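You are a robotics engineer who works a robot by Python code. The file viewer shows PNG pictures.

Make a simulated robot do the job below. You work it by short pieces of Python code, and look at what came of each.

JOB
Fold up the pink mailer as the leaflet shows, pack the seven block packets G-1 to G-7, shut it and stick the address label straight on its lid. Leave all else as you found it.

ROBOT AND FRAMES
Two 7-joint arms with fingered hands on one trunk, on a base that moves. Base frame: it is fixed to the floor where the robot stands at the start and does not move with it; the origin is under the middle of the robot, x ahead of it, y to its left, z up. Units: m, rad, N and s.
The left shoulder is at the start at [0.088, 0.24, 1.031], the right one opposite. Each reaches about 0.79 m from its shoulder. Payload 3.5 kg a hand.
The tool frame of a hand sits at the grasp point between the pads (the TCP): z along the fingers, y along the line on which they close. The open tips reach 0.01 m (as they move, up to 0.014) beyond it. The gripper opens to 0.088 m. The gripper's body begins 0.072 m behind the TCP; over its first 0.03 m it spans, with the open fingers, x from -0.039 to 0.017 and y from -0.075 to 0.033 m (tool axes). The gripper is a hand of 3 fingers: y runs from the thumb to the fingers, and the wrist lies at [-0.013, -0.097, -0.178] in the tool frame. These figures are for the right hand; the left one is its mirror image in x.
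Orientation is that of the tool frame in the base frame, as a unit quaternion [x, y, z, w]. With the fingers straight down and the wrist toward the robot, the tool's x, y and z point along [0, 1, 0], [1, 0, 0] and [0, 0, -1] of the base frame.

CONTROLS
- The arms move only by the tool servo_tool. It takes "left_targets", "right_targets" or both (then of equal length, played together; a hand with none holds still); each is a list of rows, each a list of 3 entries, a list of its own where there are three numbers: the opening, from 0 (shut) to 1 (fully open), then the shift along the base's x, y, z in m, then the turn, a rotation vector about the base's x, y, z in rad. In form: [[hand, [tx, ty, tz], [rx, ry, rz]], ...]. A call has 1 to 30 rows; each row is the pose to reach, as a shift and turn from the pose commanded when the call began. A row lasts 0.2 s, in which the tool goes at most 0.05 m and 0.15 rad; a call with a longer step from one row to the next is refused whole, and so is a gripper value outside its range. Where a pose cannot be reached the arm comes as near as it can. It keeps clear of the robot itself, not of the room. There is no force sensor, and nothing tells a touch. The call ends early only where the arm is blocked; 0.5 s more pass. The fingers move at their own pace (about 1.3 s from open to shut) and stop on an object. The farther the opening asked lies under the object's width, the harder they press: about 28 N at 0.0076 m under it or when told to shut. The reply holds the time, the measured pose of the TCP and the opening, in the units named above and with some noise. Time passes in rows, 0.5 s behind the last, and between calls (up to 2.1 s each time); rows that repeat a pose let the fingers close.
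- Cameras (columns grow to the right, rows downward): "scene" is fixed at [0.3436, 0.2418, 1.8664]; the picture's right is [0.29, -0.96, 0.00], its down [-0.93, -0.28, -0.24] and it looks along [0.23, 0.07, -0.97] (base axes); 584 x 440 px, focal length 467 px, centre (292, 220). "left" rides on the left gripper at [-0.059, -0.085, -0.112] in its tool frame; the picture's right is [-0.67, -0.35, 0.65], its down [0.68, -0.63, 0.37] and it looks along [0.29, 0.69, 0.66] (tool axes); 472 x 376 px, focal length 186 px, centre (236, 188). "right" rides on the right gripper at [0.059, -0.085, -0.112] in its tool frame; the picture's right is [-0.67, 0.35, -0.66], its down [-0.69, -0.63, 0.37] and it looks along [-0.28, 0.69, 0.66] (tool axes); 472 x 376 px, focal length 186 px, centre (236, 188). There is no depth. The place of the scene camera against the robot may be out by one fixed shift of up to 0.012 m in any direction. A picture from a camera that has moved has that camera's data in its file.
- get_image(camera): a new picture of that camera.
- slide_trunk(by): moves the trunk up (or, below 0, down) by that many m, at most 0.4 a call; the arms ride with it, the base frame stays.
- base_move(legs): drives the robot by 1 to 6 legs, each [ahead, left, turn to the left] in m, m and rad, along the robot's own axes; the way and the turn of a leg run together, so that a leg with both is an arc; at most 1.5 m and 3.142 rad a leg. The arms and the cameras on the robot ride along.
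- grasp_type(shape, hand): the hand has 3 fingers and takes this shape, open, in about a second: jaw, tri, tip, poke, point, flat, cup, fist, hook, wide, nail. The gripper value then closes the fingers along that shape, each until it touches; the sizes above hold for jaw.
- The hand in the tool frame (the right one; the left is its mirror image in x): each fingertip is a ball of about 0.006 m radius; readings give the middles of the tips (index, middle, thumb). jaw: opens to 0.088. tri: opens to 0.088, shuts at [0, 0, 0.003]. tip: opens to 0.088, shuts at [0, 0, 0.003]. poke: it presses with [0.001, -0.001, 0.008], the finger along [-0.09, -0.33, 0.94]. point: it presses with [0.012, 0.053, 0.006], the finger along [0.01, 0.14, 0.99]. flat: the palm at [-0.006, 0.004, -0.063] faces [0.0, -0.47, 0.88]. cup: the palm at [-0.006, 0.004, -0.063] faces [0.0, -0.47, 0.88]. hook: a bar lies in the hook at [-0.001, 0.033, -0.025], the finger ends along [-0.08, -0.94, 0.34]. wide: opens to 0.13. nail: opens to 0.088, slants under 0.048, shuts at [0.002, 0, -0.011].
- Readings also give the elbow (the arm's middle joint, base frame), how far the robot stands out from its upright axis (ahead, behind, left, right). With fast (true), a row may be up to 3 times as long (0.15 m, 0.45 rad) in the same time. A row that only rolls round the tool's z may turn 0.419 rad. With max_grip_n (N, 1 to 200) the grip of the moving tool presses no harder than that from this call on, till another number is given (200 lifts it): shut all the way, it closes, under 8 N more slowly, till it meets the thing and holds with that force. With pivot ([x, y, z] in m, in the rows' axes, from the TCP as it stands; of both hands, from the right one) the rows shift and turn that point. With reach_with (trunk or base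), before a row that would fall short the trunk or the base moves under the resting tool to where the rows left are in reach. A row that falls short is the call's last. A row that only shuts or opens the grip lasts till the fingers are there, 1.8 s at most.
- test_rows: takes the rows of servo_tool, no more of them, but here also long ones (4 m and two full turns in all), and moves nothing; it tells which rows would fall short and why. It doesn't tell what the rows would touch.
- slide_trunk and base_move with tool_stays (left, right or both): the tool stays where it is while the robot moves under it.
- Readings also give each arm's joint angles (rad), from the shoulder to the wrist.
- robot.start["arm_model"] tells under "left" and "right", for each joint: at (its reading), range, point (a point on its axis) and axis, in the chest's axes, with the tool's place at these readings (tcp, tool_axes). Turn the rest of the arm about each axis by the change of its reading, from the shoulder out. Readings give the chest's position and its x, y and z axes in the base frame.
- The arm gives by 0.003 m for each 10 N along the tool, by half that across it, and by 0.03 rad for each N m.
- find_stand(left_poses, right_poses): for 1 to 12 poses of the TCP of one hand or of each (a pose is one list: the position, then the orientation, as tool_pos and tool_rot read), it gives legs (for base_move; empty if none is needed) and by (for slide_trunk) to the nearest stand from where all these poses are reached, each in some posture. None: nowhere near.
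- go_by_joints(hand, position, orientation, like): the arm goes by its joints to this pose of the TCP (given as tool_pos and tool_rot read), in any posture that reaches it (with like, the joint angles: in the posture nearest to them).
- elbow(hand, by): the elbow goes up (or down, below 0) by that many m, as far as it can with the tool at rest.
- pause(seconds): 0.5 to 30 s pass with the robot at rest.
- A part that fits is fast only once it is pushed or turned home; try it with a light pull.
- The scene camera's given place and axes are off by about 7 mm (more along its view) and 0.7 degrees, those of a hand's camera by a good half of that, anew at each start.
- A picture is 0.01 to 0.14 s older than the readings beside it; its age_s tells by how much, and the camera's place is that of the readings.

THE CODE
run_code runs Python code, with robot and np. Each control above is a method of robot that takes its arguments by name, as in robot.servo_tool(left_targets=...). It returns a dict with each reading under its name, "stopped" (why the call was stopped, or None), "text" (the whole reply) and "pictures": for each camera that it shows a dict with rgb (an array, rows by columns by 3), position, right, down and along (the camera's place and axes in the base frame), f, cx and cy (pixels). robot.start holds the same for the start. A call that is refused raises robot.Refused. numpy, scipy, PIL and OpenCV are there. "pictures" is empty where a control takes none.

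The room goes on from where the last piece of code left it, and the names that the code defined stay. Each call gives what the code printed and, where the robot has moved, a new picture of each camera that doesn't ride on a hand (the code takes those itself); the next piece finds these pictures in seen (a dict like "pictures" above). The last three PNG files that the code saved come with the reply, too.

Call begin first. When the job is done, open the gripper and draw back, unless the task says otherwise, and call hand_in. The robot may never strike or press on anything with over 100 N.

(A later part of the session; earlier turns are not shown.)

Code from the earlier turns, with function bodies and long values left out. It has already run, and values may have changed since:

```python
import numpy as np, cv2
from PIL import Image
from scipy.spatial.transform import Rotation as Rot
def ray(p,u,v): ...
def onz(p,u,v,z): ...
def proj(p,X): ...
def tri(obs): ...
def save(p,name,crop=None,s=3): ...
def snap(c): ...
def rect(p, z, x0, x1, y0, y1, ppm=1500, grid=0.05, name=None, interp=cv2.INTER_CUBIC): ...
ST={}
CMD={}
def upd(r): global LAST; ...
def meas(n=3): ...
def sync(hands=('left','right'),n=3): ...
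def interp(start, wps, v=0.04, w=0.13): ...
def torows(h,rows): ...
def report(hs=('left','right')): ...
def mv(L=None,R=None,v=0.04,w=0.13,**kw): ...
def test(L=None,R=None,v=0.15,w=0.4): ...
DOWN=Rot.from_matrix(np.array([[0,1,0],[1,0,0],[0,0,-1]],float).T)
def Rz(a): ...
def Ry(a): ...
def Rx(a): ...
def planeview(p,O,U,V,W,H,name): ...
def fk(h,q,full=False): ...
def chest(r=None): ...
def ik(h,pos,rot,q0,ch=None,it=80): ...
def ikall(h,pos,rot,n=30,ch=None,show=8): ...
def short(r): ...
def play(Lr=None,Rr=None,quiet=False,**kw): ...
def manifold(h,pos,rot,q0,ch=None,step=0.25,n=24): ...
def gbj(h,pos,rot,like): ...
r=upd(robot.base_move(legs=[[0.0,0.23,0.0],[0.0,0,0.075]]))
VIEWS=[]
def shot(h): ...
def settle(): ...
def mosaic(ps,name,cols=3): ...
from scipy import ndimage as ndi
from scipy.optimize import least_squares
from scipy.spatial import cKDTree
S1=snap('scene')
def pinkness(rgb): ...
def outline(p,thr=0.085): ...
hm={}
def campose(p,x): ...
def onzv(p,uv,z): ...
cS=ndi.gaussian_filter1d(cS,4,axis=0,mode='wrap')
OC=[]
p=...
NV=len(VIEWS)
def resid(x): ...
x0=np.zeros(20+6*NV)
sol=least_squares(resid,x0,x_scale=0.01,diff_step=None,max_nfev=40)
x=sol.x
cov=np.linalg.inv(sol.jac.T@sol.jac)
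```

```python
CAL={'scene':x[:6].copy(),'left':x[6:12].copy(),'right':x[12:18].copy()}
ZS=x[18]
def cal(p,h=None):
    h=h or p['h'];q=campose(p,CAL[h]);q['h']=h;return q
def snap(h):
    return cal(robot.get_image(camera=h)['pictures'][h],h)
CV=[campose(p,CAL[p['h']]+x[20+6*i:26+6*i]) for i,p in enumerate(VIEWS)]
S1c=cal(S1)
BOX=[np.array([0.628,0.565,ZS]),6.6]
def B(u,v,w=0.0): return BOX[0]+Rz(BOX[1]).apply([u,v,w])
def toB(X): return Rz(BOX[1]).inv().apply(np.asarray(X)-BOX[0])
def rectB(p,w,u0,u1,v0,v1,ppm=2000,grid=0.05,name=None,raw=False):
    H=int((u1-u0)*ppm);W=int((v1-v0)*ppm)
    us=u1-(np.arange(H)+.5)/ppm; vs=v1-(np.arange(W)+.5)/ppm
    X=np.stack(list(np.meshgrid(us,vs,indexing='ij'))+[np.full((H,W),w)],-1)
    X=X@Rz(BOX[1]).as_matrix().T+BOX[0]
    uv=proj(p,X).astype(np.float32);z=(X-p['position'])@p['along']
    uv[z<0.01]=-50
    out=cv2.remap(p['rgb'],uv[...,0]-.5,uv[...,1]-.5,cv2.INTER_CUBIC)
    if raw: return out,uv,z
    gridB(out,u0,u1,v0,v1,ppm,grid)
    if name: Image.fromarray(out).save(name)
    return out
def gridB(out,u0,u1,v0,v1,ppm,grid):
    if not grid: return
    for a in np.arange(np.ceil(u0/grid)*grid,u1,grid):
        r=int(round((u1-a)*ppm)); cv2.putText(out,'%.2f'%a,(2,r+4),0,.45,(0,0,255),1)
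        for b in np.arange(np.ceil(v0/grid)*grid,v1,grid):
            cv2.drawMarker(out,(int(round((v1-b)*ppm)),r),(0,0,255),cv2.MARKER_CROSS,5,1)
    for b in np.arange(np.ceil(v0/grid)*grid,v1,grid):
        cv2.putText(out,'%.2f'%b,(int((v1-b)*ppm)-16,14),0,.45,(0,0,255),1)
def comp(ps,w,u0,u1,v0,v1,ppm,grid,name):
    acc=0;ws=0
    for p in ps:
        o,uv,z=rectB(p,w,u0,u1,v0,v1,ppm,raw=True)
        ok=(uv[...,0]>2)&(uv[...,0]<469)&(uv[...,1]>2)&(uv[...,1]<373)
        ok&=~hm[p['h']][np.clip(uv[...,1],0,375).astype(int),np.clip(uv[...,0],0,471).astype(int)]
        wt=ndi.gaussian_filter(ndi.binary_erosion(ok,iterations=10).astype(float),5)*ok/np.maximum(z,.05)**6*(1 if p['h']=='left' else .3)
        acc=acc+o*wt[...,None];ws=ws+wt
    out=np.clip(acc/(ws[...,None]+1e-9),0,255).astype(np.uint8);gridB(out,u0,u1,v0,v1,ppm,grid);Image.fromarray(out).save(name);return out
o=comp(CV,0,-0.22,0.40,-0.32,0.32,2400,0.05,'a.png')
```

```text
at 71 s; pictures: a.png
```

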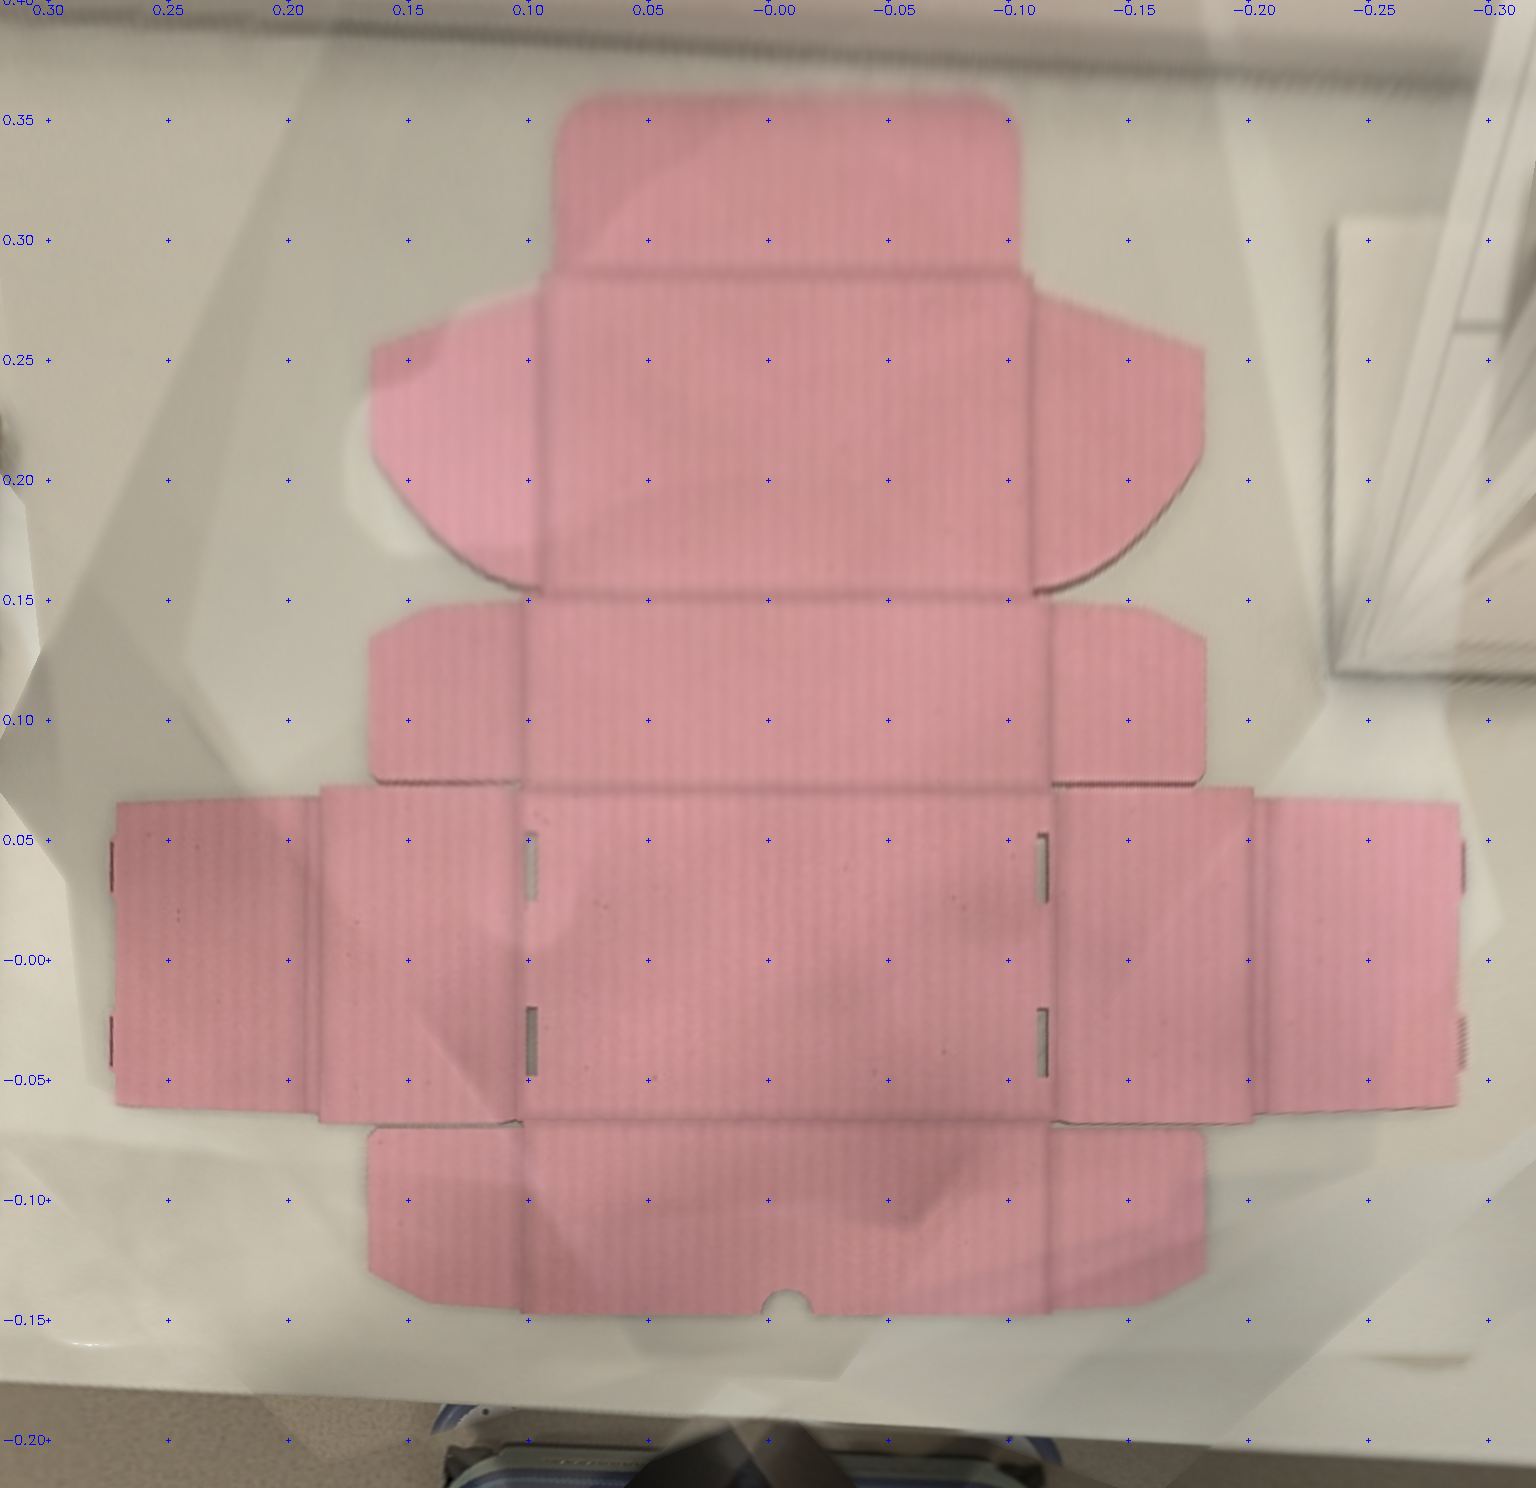

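```python
BOX[0]=B(0.0017,-0.0081);print(BOX)
def shape(h,s):
    r=upd(robot.grasp_type(shape=s,hand=h));CMD[h][2]=1.0;return r
def tips(h): return np.array(LAST[h+'_fingertips'])
def tipsW(h): return ST[h][0]+ST[h][1].apply(tips(h))
def grip(h,g,n=1,**kw):
    c=CMD[h];rows=[[c[0],c[1],g]]*n
    play(rows if h=='left' else None,rows if h=='right' else None,quiet=True,**kw)
def BD(yaw=0,pitch=0,roll=0): return Rz(BOX[1]+yaw)*Ry(pitch)*Rx(roll)*DOWN
shape('right','nail')
mv(R=[([0.66,0.47,0.92],DOWN)],L=[([0.66,0.64,0.93],Rz(-75)*Ry(-25)*DOWN)])
ims=[]
for g in(1,0.7,0.54,0.4,0.25,0.1,0):
    grip('right',g);print(g,ST['right'][2],tips('right').tolist());
    if g in(1,0.54,0.25,0): ims.append(snap('left'))
mosaic([cv2.resize(p['rgb'],None,fx=1.7,fy=1.7,interpolation=cv2.INTER_CUBIC) for p in ims],'a.png',2)
```

```text
[array([0.63061972, 0.55714907, 0.78460094]), 6.6]
left pos [0.6604 0.6409 0.9288] err mm [ 0.4  0.9 -1.2] rot err [-0.003  0.001 -0.005] w 0.0878
right pos [0.6595 0.4713 0.9212] err mm [-0.5  1.3  1.2] rot err [ 0.004 -0.001  0.003] w 0.0879
1 0.0879 [[0.0011, 0.0494, 0.0019], [-0.0072, -0.0029, -0.0397], [-0.0001, -0.0499, 0.0014]]
0.7 0.0626 [[0.0004, 0.0309, -0.0021], [-0.0075, -0.0029, -0.0407], [0.0007, -0.0315, -0.002]]
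0.54 0.042 [[0.0018, 0.0269, -0.0099], [-0.008, -0.003, -0.0395], [-0.001, -0.0269, -0.011]]
0.4 0.0346 [[0.0012, 0.024, -0.0109], [-0.0089, -0.0028, -0.0383], [0.0007, -0.0234, -0.0118]]
0.25 0.0212 [[0.0017, 0.0153, -0.0108], [-0.0072, -0.0036, -0.0403], [0.0021, -0.0165, -0.0123]]
0.1 0.0077 [[0.0038, 0.0068, -0.0123], [-0.0066, -0.0029, -0.0408], [0.0023, -0.0085, -0.0132]]
0 0.0 [[0.0045, 0.0037, -0.0118], [-0.0066, -0.0029, -0.0408], [0.0021, -0.0052, -0.0119]]
at 82 s; pictures: scene, a.png
```

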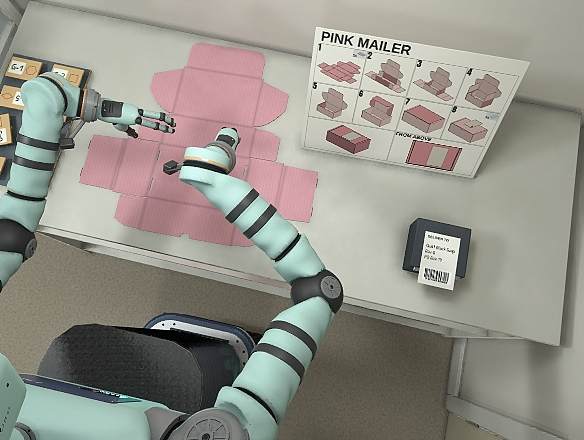

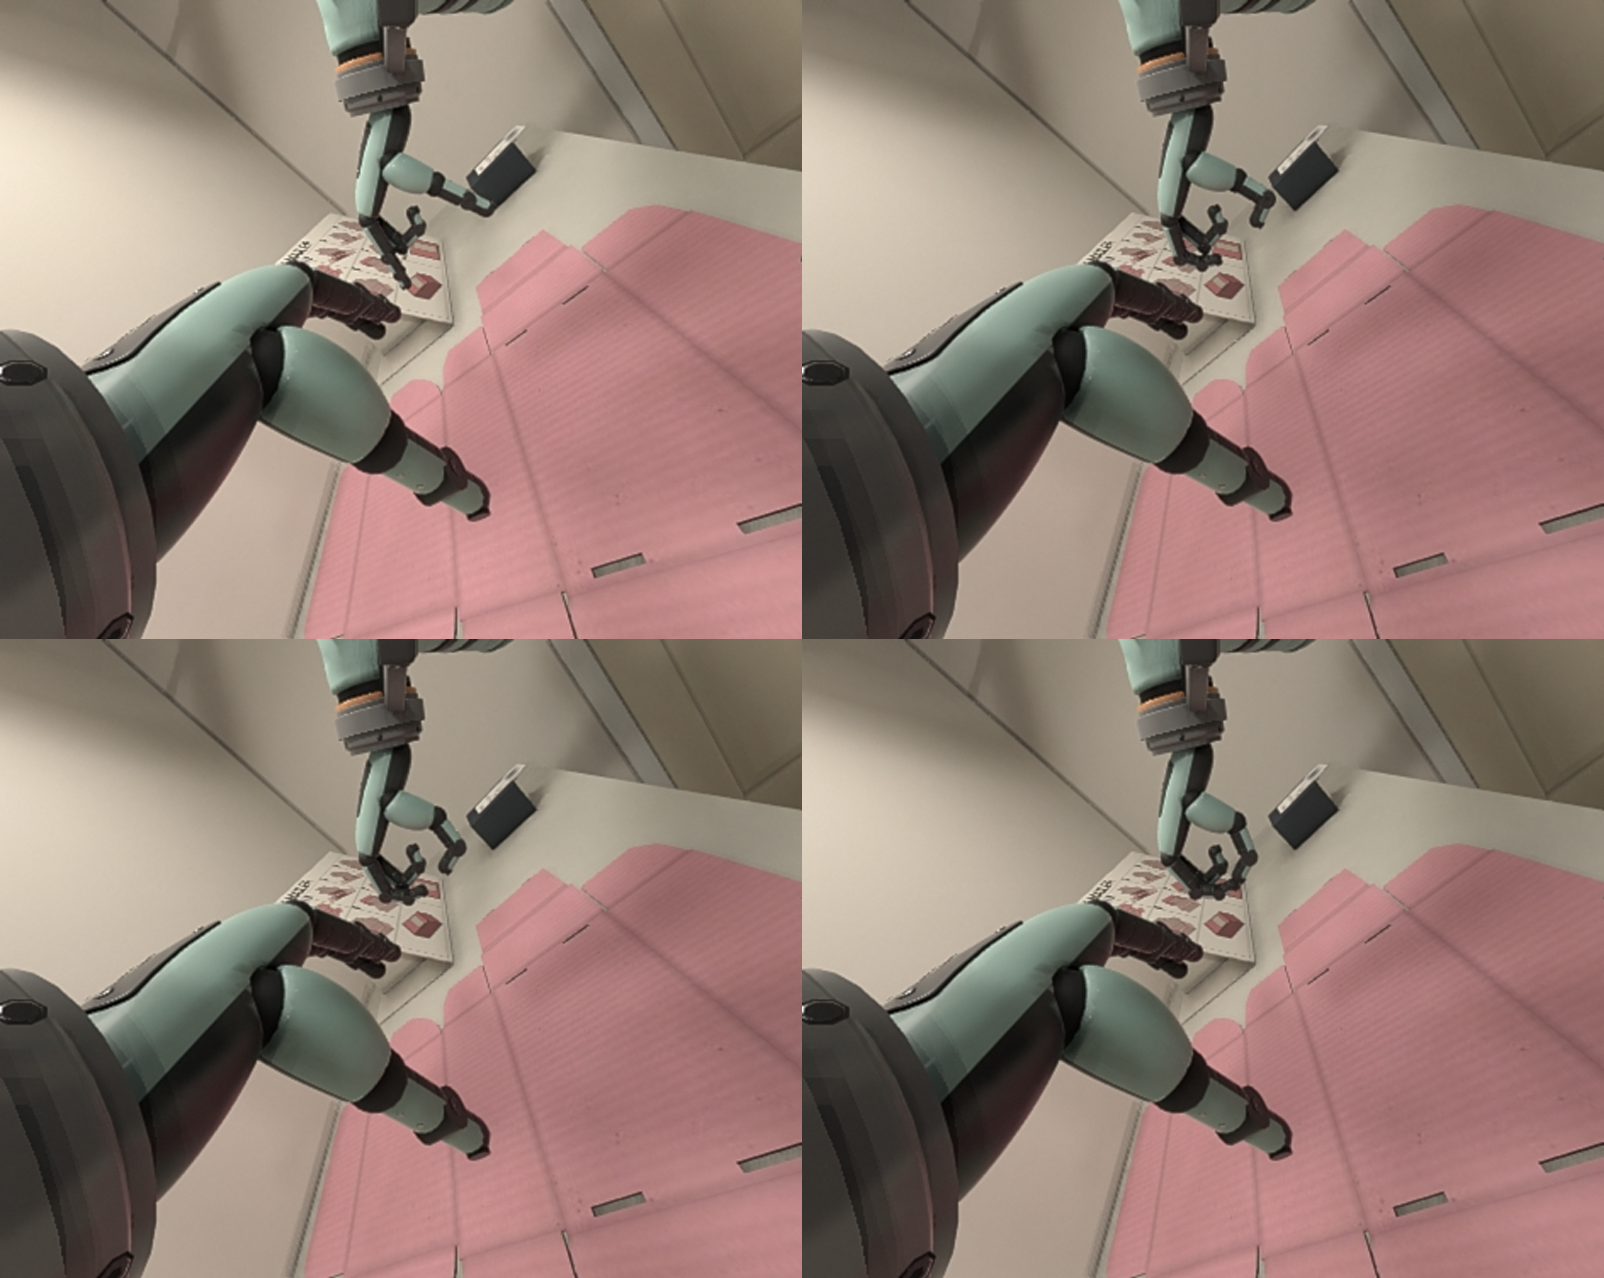

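```python
def sideview(p,h,y0=-0.13,y1=0.11,z0=-0.19,z1=0.03,ppm=2000,x=0.0,lab=''):
    P,R_,_=CMD[h]
    W=int((y1-y0)*ppm);H=int((z1-z0)*ppm)
    yy,zz=np.meshgrid(y0+(np.arange(W)+.5)/ppm,z0+(np.arange(H)+.5)/ppm)
    X=np.stack([np.full_like(yy,x),yy,zz],-1)@R_.as_matrix().T+P
    uv=proj(p,X).astype(np.float32)
    out=cv2.remap(p['rgb'],uv[...,0]-.5,uv[...,1]-.5,cv2.INTER_CUBIC)
    out=np.clip(255*(out/255.)**0.7,0,255).astype(np.uint8)
    for a in np.arange(-0.2,0.2,0.02):
        for b in np.arange(-0.2,0.2,0.02):
            cv2.drawMarker(out,(int((a-y0)*ppm),int((b-z0)*ppm)),(0,0,255) if abs(a)+abs(b)>1e-6 else (255,0,0),cv2.MARKER_CROSS,4 if abs(a)+abs(b)>1e-6 else 14,1)
    for t in tips(h): cv2.circle(out,(int((t[1]-y0)*ppm),int((t[2]-z0)*ppm)),int(0.006*ppm),(255,255,0),1)
    cv2.putText(out,lab,(5,20),0,.7,(255,0,0),2)
    return out
mv(R=[([0.63,0.47,0.90],DOWN)],L=[([0.69,0.60,0.90],Rz(-85)*Ry(-22)*DOWN)])
SH={};ims=[]
for s,gs in(('nail',(0.54,0)),('jaw',(1,0.4,0)),('tip',(0,)),('poke',(1,)),('point',(1,)),('flat',(1,)),('hook',(1,)),('wide',(1,)),('fist',(1,))):
    shape('right',s)
    for g in gs:
        if g!=1: grip('right',g)
        SH[s,g]=tips('right');print(s,g,ST['right'][2],tips('right').tolist())
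        ims.append(sideview(snap('left'),'right',lab='%s %.2f'%(s,g)))
mosaic(ims,'a.png',4)
```

```text
left pos [0.6901 0.5995 0.8983] err mm [ 0.1 -0.5 -1.7] rot err [ 0.003 -0.001  0.001] w 0.0878
right pos [0.6302 0.4713 0.9   ] err mm [0.2 1.3 0. ] rot err [0.006 0.    0.001] w 0.0
nail 0.54 0.0462 [[-0.0001, 0.0293, -0.0101], [-0.0066, -0.0026, -0.0401], [-0.0003, -0.0308, -0.0113]]
nail 0 0.0001 [[0.003, 0.004, -0.0104], [-0.0066, -0.0026, -0.0401], [0.0024, -0.0062, -0.0111]]
jaw 1 0.079 [[0.0049, 0.047, 0.0024], [-0.0078, 0.0426, 0.0043], [0.0007, -0.0472, 0.0024]]
jaw 0.4 0.033 [[0.0058, 0.0228, 0.004], [-0.0087, 0.023, 0.003], [0.0006, -0.0231, 0.0023]]
jaw 0 0.0003 [[0.0026, 0.002, 0.0031], [-0.0102, 0.0014, 0.0015], [-0.0018, -0.0025, 0.0026]]
tip 0 0.0229 [[-0.0005, 0.022, 0.0033], [-0.0083, -0.0033, -0.0392], [0.0013, -0.0114, 0.0015]]
poke 1 0.0001 [[0.0015, 0.0058, 0.004], [-0.0062, -0.0025, -0.0373], [0.0097, 0.0015, -0.0316]]
point 1 0.0001 [[0.0119, 0.0562, -0.0014], [-0.0081, -0.007, -0.0429], [0.0159, 0.0283, -0.0229]]
flat 1 0.0805 [[0.0101, 0.0776, -0.017], [-0.0088, 0.0852, -0.0135], [0.036, 0.0457, -0.0385]]
hook 1 0.0399 [[0.0069, 0.0281, -0.0138], [-0.0099, 0.0336, -0.0076], [0.0412, 0.0419, -0.0366]]
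wide 1 0.1086 [[0.005, 0.0681, -0.0104], [-0.0086, 0.0677, -0.0107], [0.0068, -0.0642, -0.008]]
fist 1 0.0 [[0.005, -0.0048, -0.0475], [-0.0081, -0.0071, -0.0431], [0.0164, 0.0174, -0.0166]]
at 109 s; pictures: scene, a.png
```

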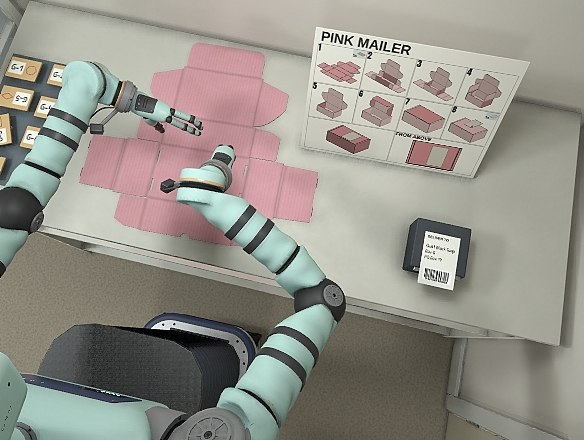

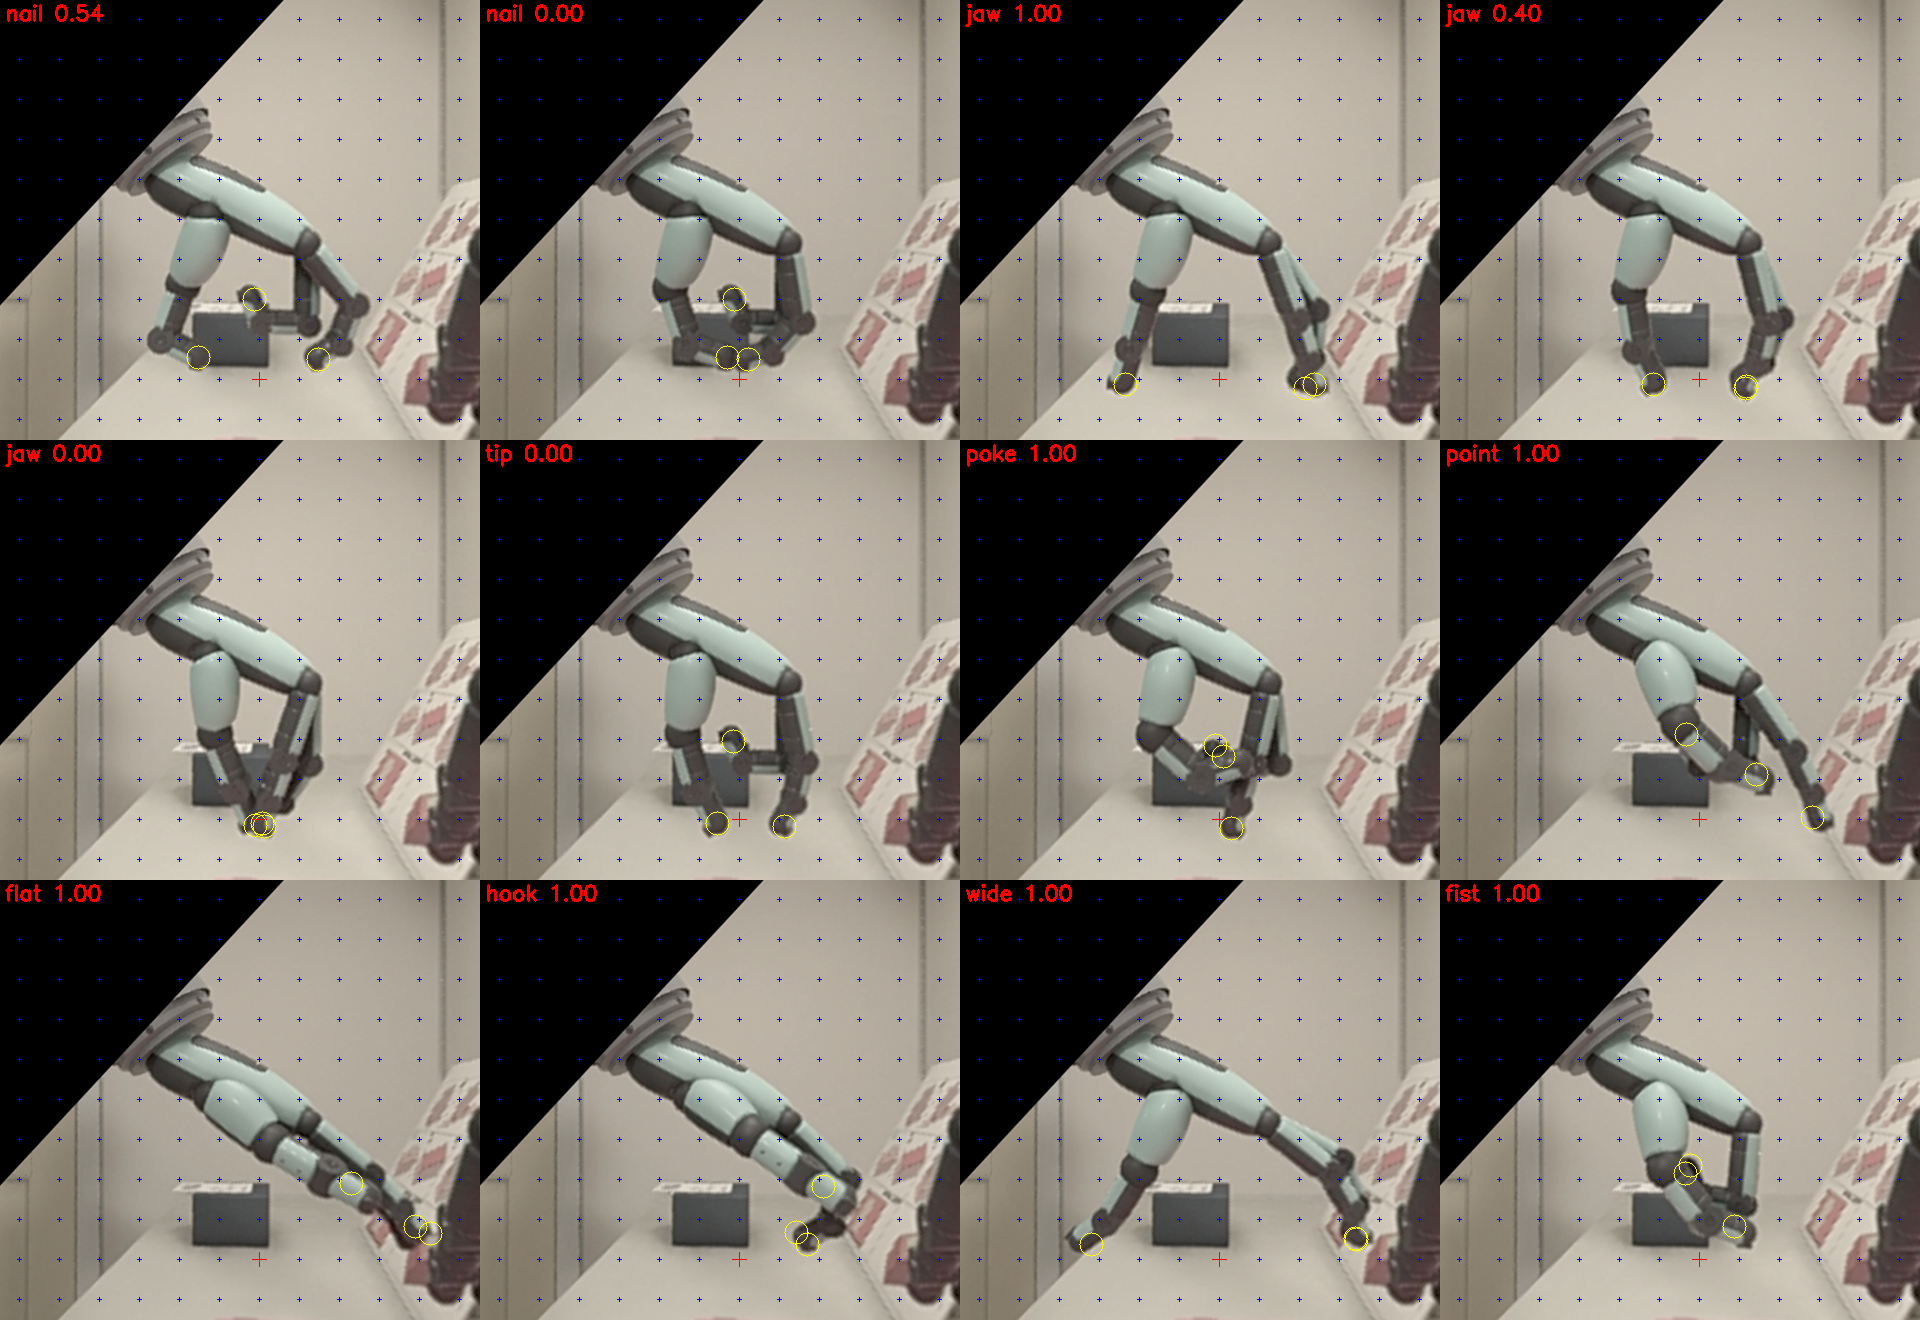

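```python
def shape(h,s,wait=1.2):
    r=upd(robot.grasp_type(shape=s,hand=h));CMD[h][2]=1.0
    if wait: upd(robot.pause(seconds=wait))
shape('right','nail')
mv(R=[(B(-0.14,-0.06,0.10),BD(0),0.5)],L=[(B(-0.015,0.06,0.06),BD(-90),0.5)])
mv(L=[(B(-0.015,0.06,0.02),)],v=0.02)
def probe(h,u,v,ws,n=3):
    for w in ws:
        mv(**{h[0].upper():[(B(u,v,w),)]},quiet=True);zs=[];T=[]
        for i in range(n):
            settle();zs.append(toB(ST[h][0]));T.append(tips(h))
        print('%.4f'%w,np.round((np.mean(zs,0)-[u,v,w])*1000,1),np.round(np.mean(T,0)*1000,1).tolist(),np.round((ST[h][1]*CMD[h][1].inv()).as_rotvec(),3))
probe('left',-0.015,0.06,[0.016,0.014,0.012,0.010,0.009,0.008,0.007])
```

```text
left pos [0.6063 0.6166 0.8459] err mm [-2.5  1.6  1.3] rot err [-0.006  0.002  0.001] w 0.0432
right pos [0.4989 0.4847 0.8872] err mm [0.5 3.2 2.6] rot err [ 0.005  0.006 -0.002] w 0.044
left pos [0.6081 0.6154 0.805 ] err mm [-0.7  0.4  0.4] rot err [-0.004  0.002  0.001] w 0.0434
0.0160 [-0.   1.1  1.3] [[-4.6, 28.4, 3.0], [8.7, 27.6, 3.1], [0.8, -29.4, 1.6]] [-0.006 -0.    -0.001]
0.0140 [0.9 1.6 0.7] [[-4.6, 28.4, 3.0], [8.7, 27.6, 3.1], [0.8, -29.4, 1.6]] [-0.006 -0.    -0.001]
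0.0120 [-0.3  0.1 -1.1] [[-4.6, 28.4, 3.0], [8.7, 27.6, 3.1], [0.8, -29.4, 1.6]] [-0.006 -0.    -0.001]
0.0100 [-0.8  1.2 -0.5] [[-4.6, 28.4, 3.0], [8.7, 27.6, 3.1], [0.8, -29.4, 1.6]] [-0.006 -0.    -0.001]
0.0090 [-0.5 -0.4 -0.2] [[-4.6, 28.4, 3.0], [8.7, 27.6, 3.1], [0.8, -29.4, 1.6]] [-0.006 -0.    -0.001]
0.0080 [0.4 0.1 0.1] [[-4.9, 27.1, 3.4], [8.7, 27.6, 3.1], [0.8, -29.4, 1.6]] [-0.004 -0.002  0.001]
0.0070 [0.3 0.5 1. ] [[-3.9, 27.5, 2.8], [8.7, 27.6, 3.1], [-0.3, -28.4, 1.8]] [-0.008 -0.002  0.001]
at 128 s; pictures: scene
```

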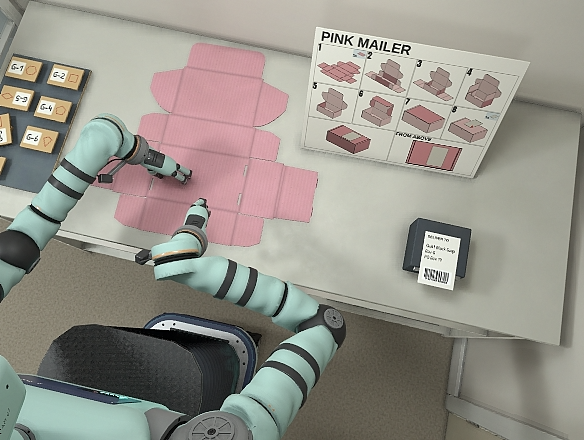

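```python
probe('left',-0.015,0.06,[0.006,0.005])
print(tips('right'))
# thumb centre 14 mm in front of the edge, hand pitched a little so that the index hovers
mv(R=[(B(-0.135,-0.05,0.03),BD(0,-5))],v=0.03)
probe('right',-0.135,-0.05,[0.006,0.002,0.0,-0.002,-0.003,-0.004,-0.005],n=2)
print(np.round(toB(tipsW('right')),4))
pl=snap('left');pr=snap('right');save(pl,'l.png',s=2.5);save(pr,'r.png',s=2.5)
```

```text
0.0060 [ 0.3 -0.1  2.1] [[-5.3, 28.3, 2.8], [9.7, 27.5, 2.9], [0.2, -28.7, 2.5]] [-0.004 -0.    -0.001]
0.0050 [0.4 0.1 3. ] [[-5.1, 27.8, 3.1], [8.7, 28.1, 3.7], [-0.2, -28.6, 2.2]] [-0.008 -0.002  0.003]
[[ 0.001   0.0286 -0.0118]
 [-0.0081 -0.0029 -0.0387]
 [ 0.0001 -0.0284 -0.0123]]
right pos [0.5038 0.4938 0.8169] err mm [1.5 1.8 2.3] rot err [-0.001 -0.002  0.002] w 0.0442
0.0060 [2.5 1.3 0.4] [[1.0, 28.6, -11.8], [-8.1, -2.9, -38.7], [0.1, -28.4, -12.3]] [-0.001 -0.002  0.001]
0.0020 [0.1 1.8 2. ] [[1.0, 28.6, -11.8], [-8.1, -2.9, -38.7], [0.1, -28.4, -12.3]] [-0.001 -0.002  0.001]
0.0000 [1.7 2.1 0.8] [[1.0, 28.6, -11.8], [-8.1, -2.9, -38.7], [0.1, -28.4, -12.3]] [-0.001 -0.002  0.001]
-0.0020 [2.1 1.6 1.6] [[1.0, 28.6, -11.8], [-8.1, -2.9, -38.7], [0.1, -28.4, -12.3]] [-0.001 -0.002  0.001]
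-0.0030 [0.4 1.8 1.8] [[1.0, 28.6, -11.8], [-8.1, -2.9, -38.7], [0.1, -28.4, -12.3]] [-0.001 -0.002  0.001]
-0.0040 [1.4 0.5 0.2] [[1.0, 28.6, -11.8], [-8.1, -2.9, -38.7], [0.1, -28.4, -12.3]] [-0.001 -0.002  0.001]
-0.0050 [0.9 1.3 1. ] [[1.0, 28.6, -11.8], [-8.1, -2.9, -38.7], [0.1, -28.4, -12.3]] [-0.001 -0.002  0.001]
[[-0.1064 -0.0482  0.0102]
 [-0.1402 -0.0573  0.0342]
 [-0.1632 -0.0491  0.0056]]
at 146 s; pictures: scene, l.png, r.png
```

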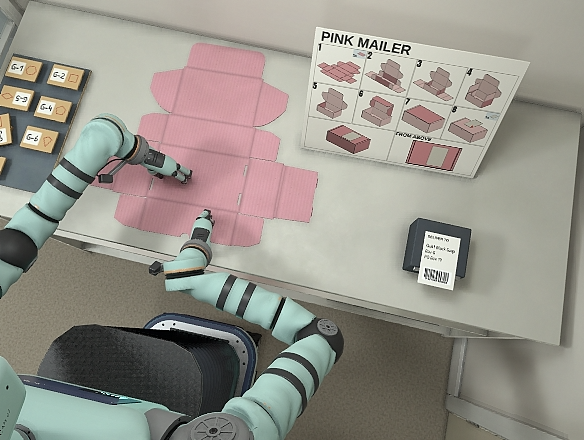

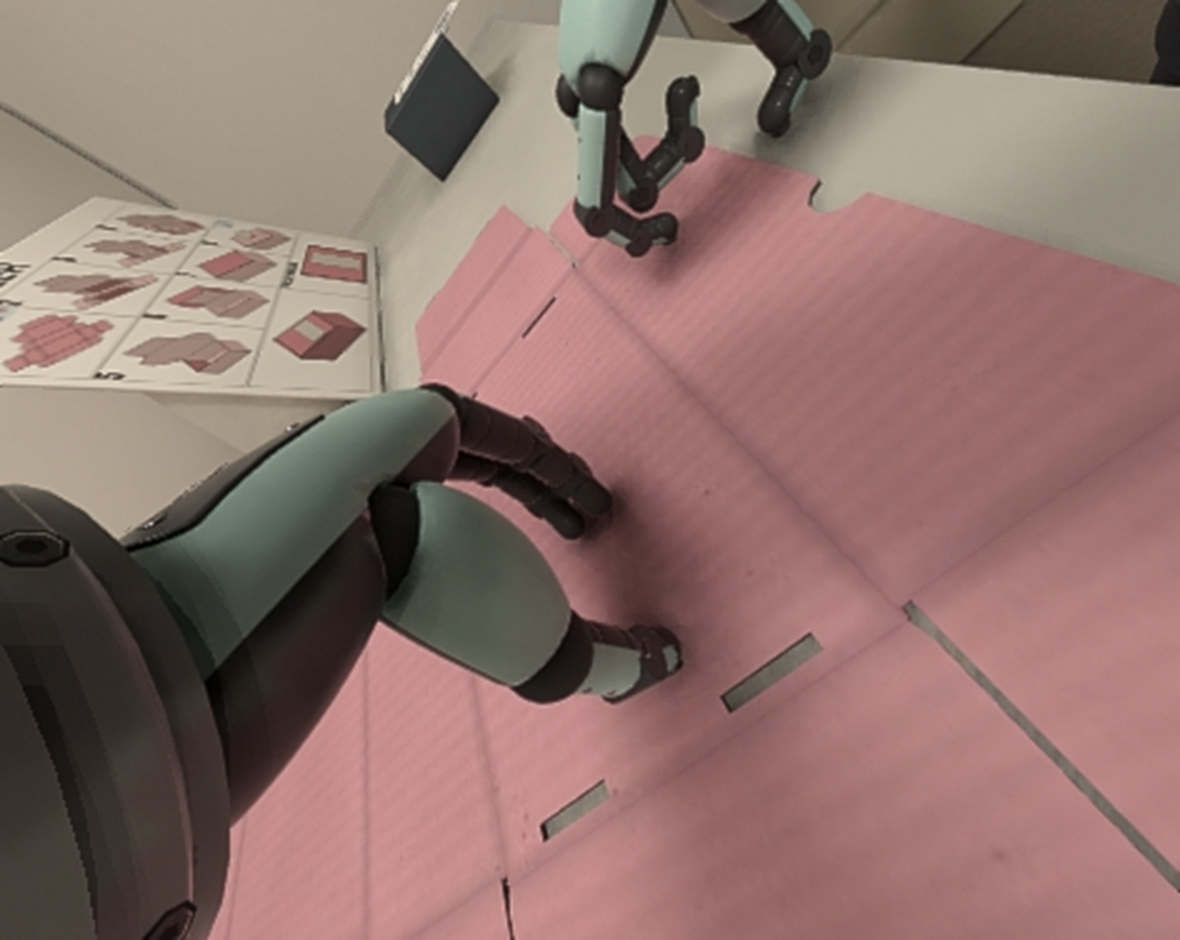

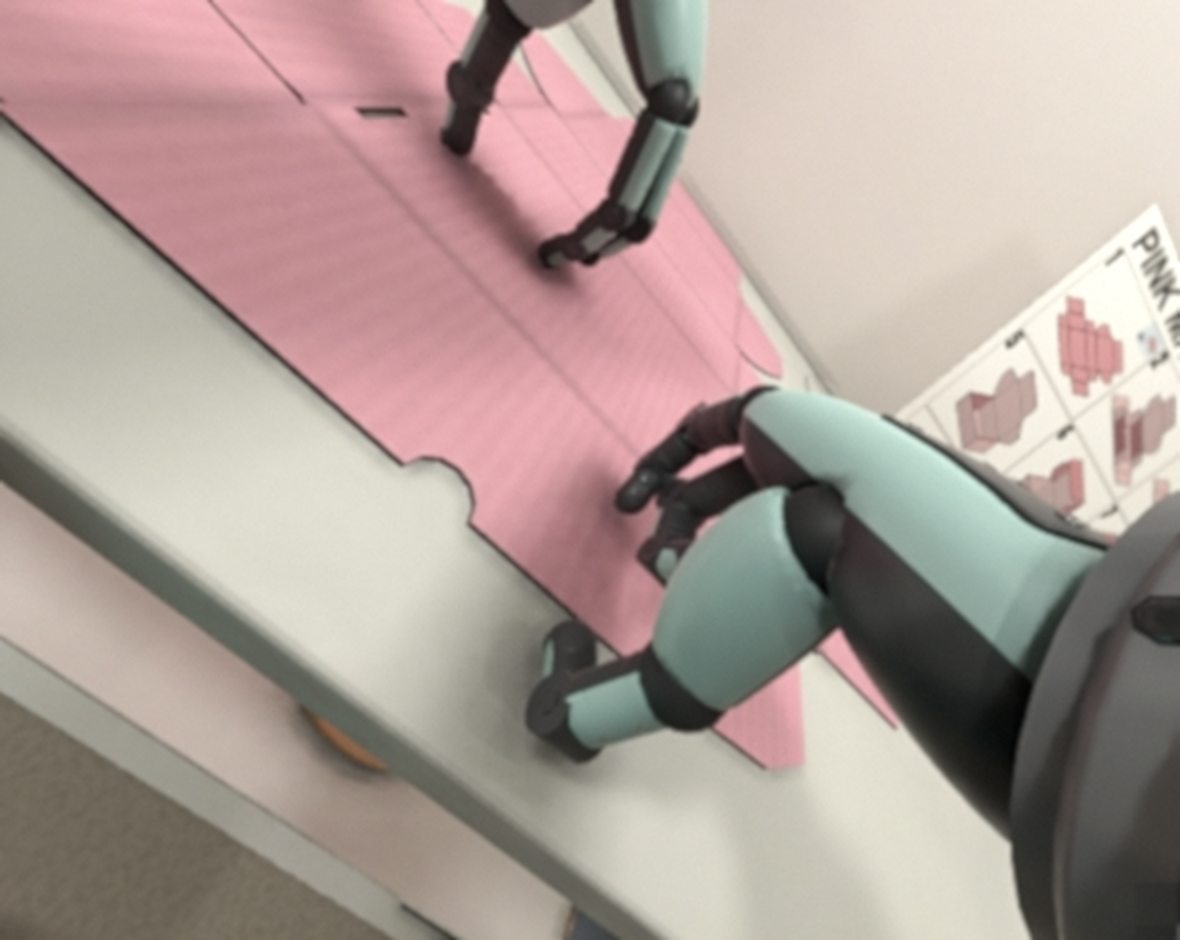

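```python
def trim(h,n=6):
    m=meas(n);d=m[h][0]-CMD[h][0];print(h,'trim mm',np.round(d*1000,1),np.round((m[h][1]*CMD[h][1].inv()).as_rotvec(),4));CMD[h][0]=m[h][0];CMD[h][1]=m[h][1]
trim('right',10)
probe('right',-0.135,-0.05,[-0.005,-0.006,-0.007,-0.008],n=3)
print(np.round(toB(tipsW('right')),4))
pl=snap('left');save(pl,'l.png',crop=(200,0,380,130),s=7)
```

```text
right trim mm [1.  1.  0.9] [-0.0007 -0.0021  0.0009]
-0.0050 [-0.2  0.8  0.5] [[1.0, 28.6, -11.8], [-8.1, -2.9, -38.7], [0.1, -28.4, -12.3]] [ 0. -0.  0.]
-0.0060 [ 0.1  0.  -0.9] [[1.0, 28.6, -11.8], [-8.1, -2.9, -38.7], [0.1, -28.4, -12.3]] [ 0. -0.  0.]
-0.0070 [-1.   0.7  0. ] [[1.0, 28.6, -11.8], [-8.1, -2.9, -38.7], [0.6, -28.6, -12.0]] [-0.     0.003  0.001]
-0.0080 [-1.   0.7  1.1] [[1.0, 28.6, -11.8], [-8.1, -2.9, -38.7], [0.1, -29.0, -11.1]] [-0.     0.003  0.003]
[[-0.1085 -0.0481  0.0072]
 [-0.1422 -0.0573  0.0313]
 [-0.1657 -0.049   0.0017]]
at 159 s; pictures: scene, l.png
```

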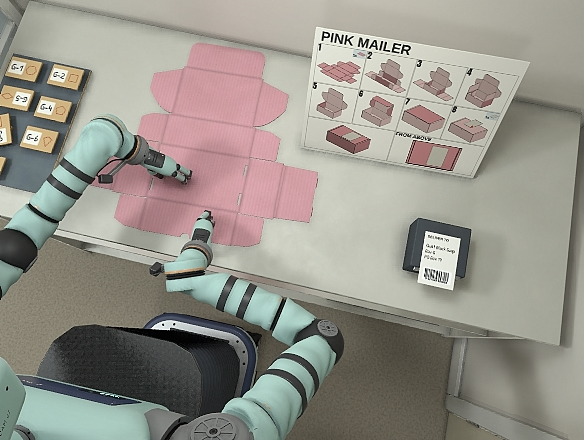

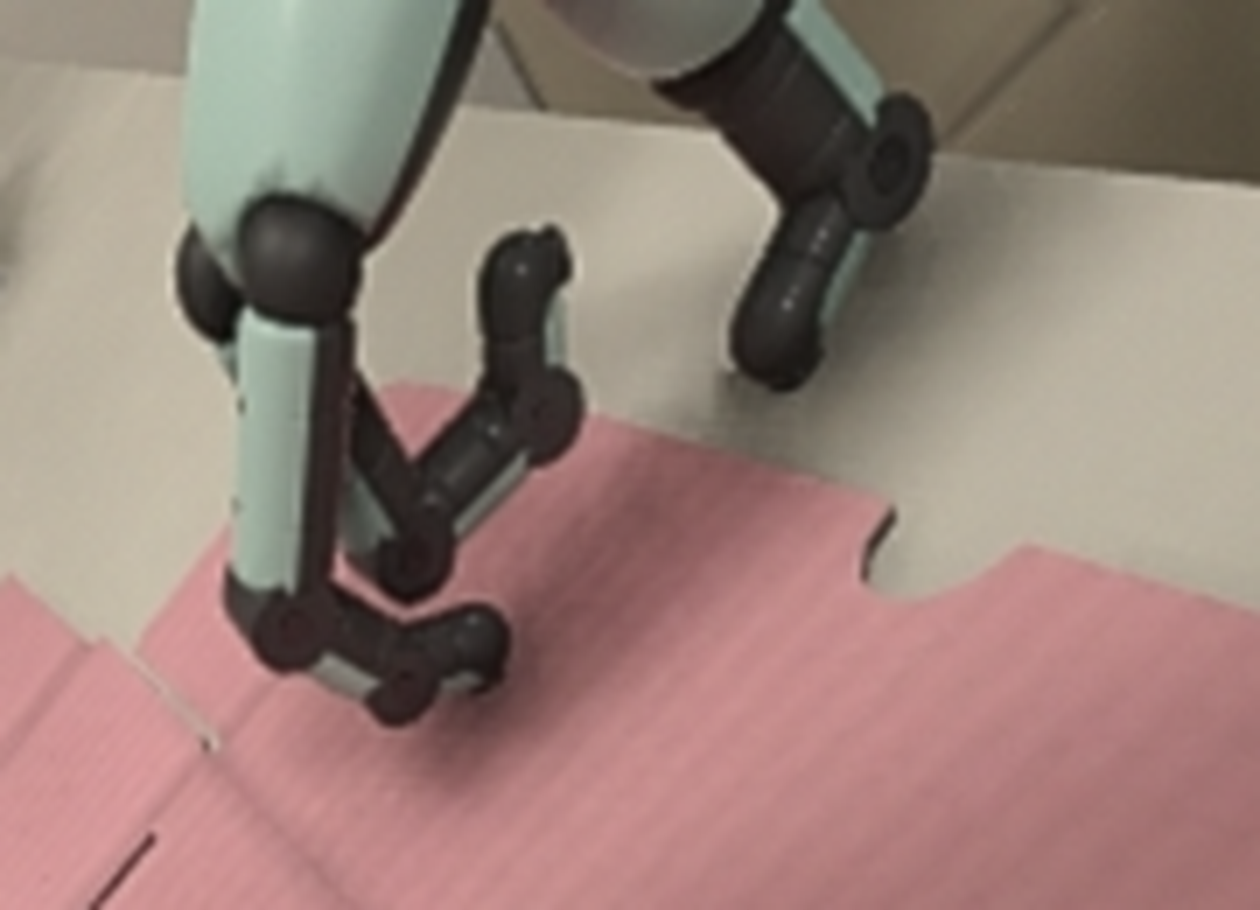

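```python
ims=[]
for u in(-0.129,-0.125,-0.122,-0.119,-0.116,-0.113):
    mv(R=[(B(u,-0.05,-0.0075),None,None,2)],quiet=True)
    print(u,np.round(toB(ST['right'][0]),4),tips('right').tolist(),tips('left').tolist()[0])
    ims.append(cv2.resize(snap('left')['rgb'][0:130,220:380],None,fx=3.5,fy=3.5,interpolation=cv2.INTER_CUBIC))
mosaic(ims,'a.png',3)
pr=snap('right');save(pr,'r.png',s=2.5)
```

```text
-0.129 [-0.1292 -0.0496 -0.007 ] [[0.001, 0.0286, -0.0118], [-0.0081, -0.0029, -0.0387], [0.0012, -0.0292, -0.011]] [-0.0051, 0.0278, 0.0031]
-0.125 [-0.1253 -0.0482 -0.0068] [[0.001, 0.0286, -0.0118], [-0.0081, -0.0029, -0.0387], [-0.0004, -0.0291, -0.0106]] [-0.0051, 0.0278, 0.0031]
-0.122 [-0.1238 -0.0487 -0.0067] [[0.001, 0.0286, -0.0118], [-0.0081, -0.0029, -0.0387], [-0.0004, -0.0291, -0.0106]] [-0.0051, 0.0278, 0.0031]
-0.119 [-0.121  -0.0507 -0.0062] [[0.001, 0.0286, -0.0118], [-0.0081, -0.0029, -0.0387], [-0.0001, -0.0277, -0.0124]] [-0.0051, 0.0268, 0.0027]
-0.116 [-0.1188 -0.0491 -0.0067] [[0.001, 0.0286, -0.0118], [-0.0081, -0.0029, -0.0387], [0.0001, -0.0287, -0.0105]] [-0.0046, 0.028, 0.0039]
-0.113 [-0.1144 -0.0503 -0.0062] [[0.001, 0.0286, -0.0118], [-0.0081, -0.0029, -0.0387], [0.0001, -0.0287, -0.0105]] [-0.0048, 0.0283, 0.0039]
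at 165 s; pictures: scene, a.png, r.png
```

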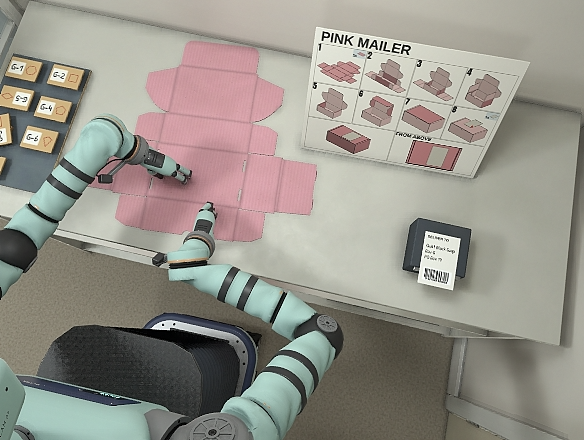

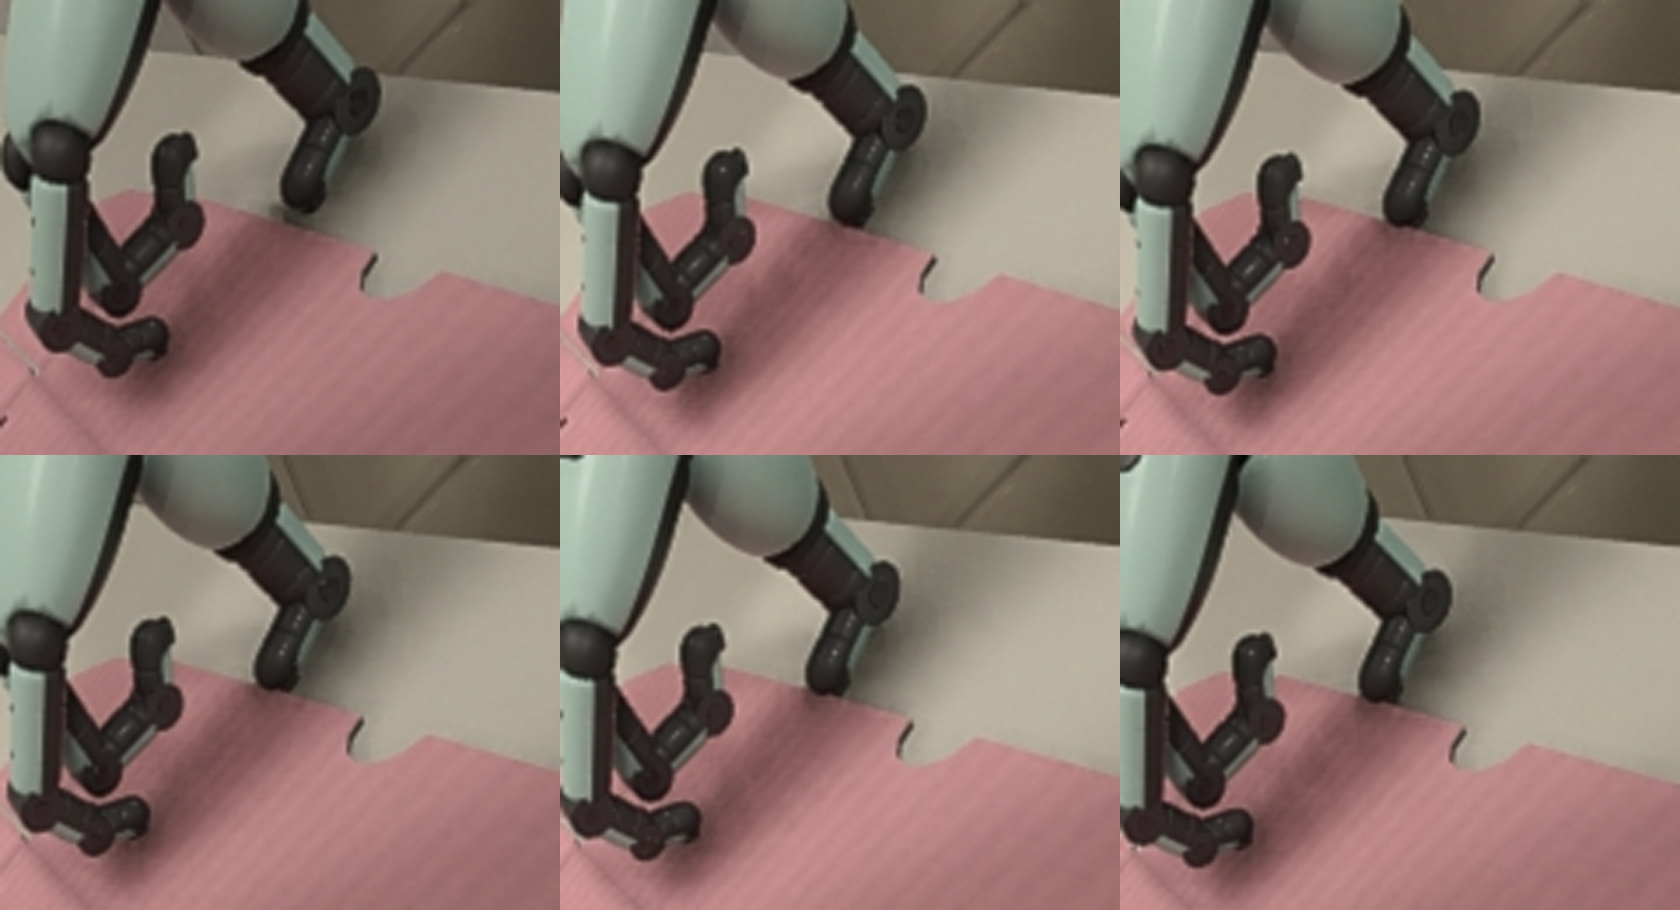

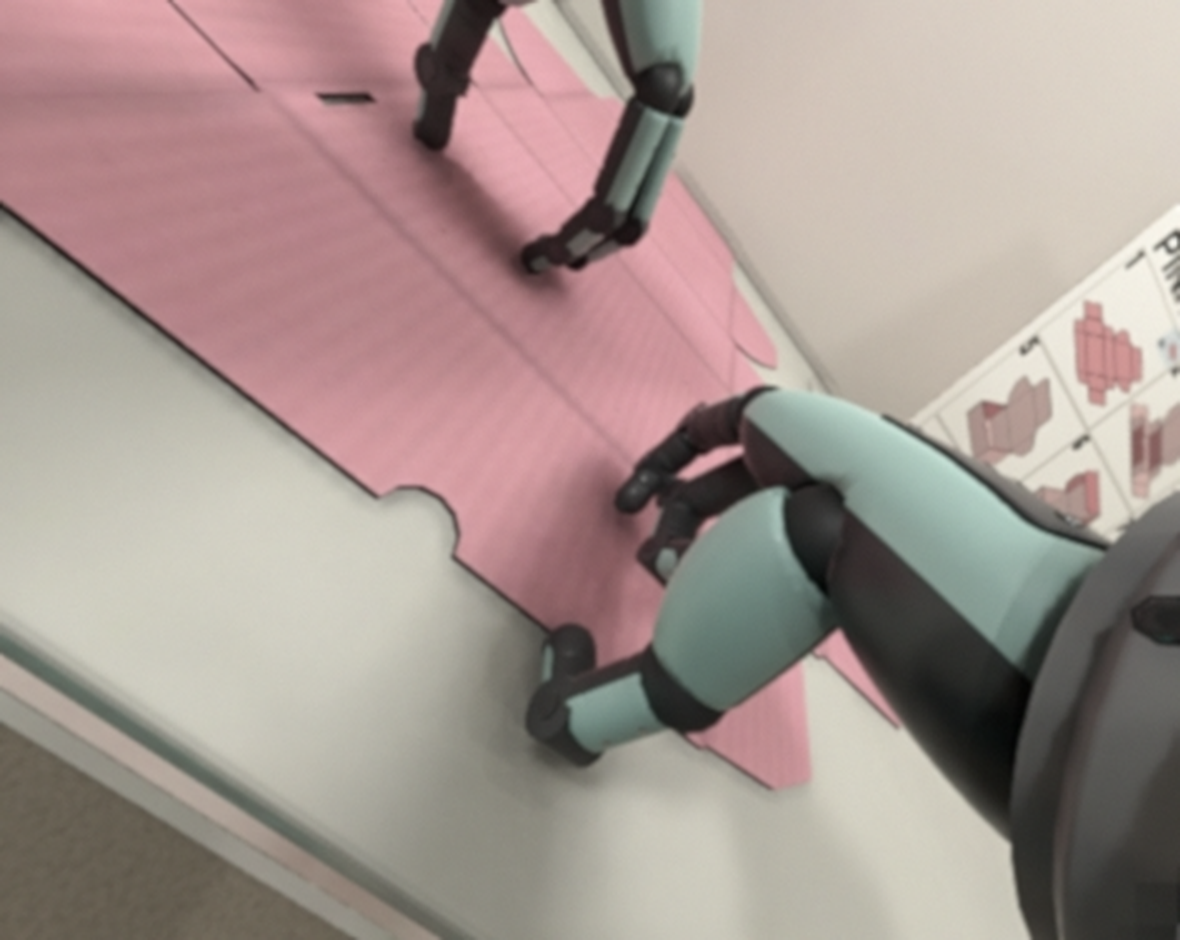

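```python
ims=[]
for u,w in((-0.113,-0.005),(-0.113,-0.002),(-0.1125,0.004)):
    mv(R=[(B(u,-0.05,w),None,None,3)],quiet=True)
    print(u,np.round(toB(ST['right'][0]),4),tips('right').tolist(),tips('left').tolist()[0])
    ims.append(cv2.resize(snap('left')['rgb'][0:130,220:380],None,fx=3.5,fy=3.5,interpolation=cv2.INTER_CUBIC))
mosaic(ims,'a.png',3)
pr=snap('right');save(pr,'r.png',s=2.5)
```

```text
-0.113 [-0.1141 -0.0494 -0.005 ] [[0.001, 0.0286, -0.0118], [-0.0081, -0.0029, -0.0387], [0.0001, -0.0281, -0.0114]] [-0.0046, 0.0281, 0.0037]
-0.113 [-0.1126 -0.0503 -0.0018] [[0.001, 0.0286, -0.0118], [-0.0081, -0.0029, -0.0387], [0.0012, -0.0278, -0.0123]] [-0.0053, 0.0276, 0.0045]
-0.1125 [-0.1119 -0.0501  0.0042] [[0.001, 0.0286, -0.0118], [-0.0081, -0.0029, -0.0387], [0.0003, -0.0297, -0.0122]] [-0.0054, 0.0281, 0.0025]
at 167 s; pictures: scene, a.png, r.png
```

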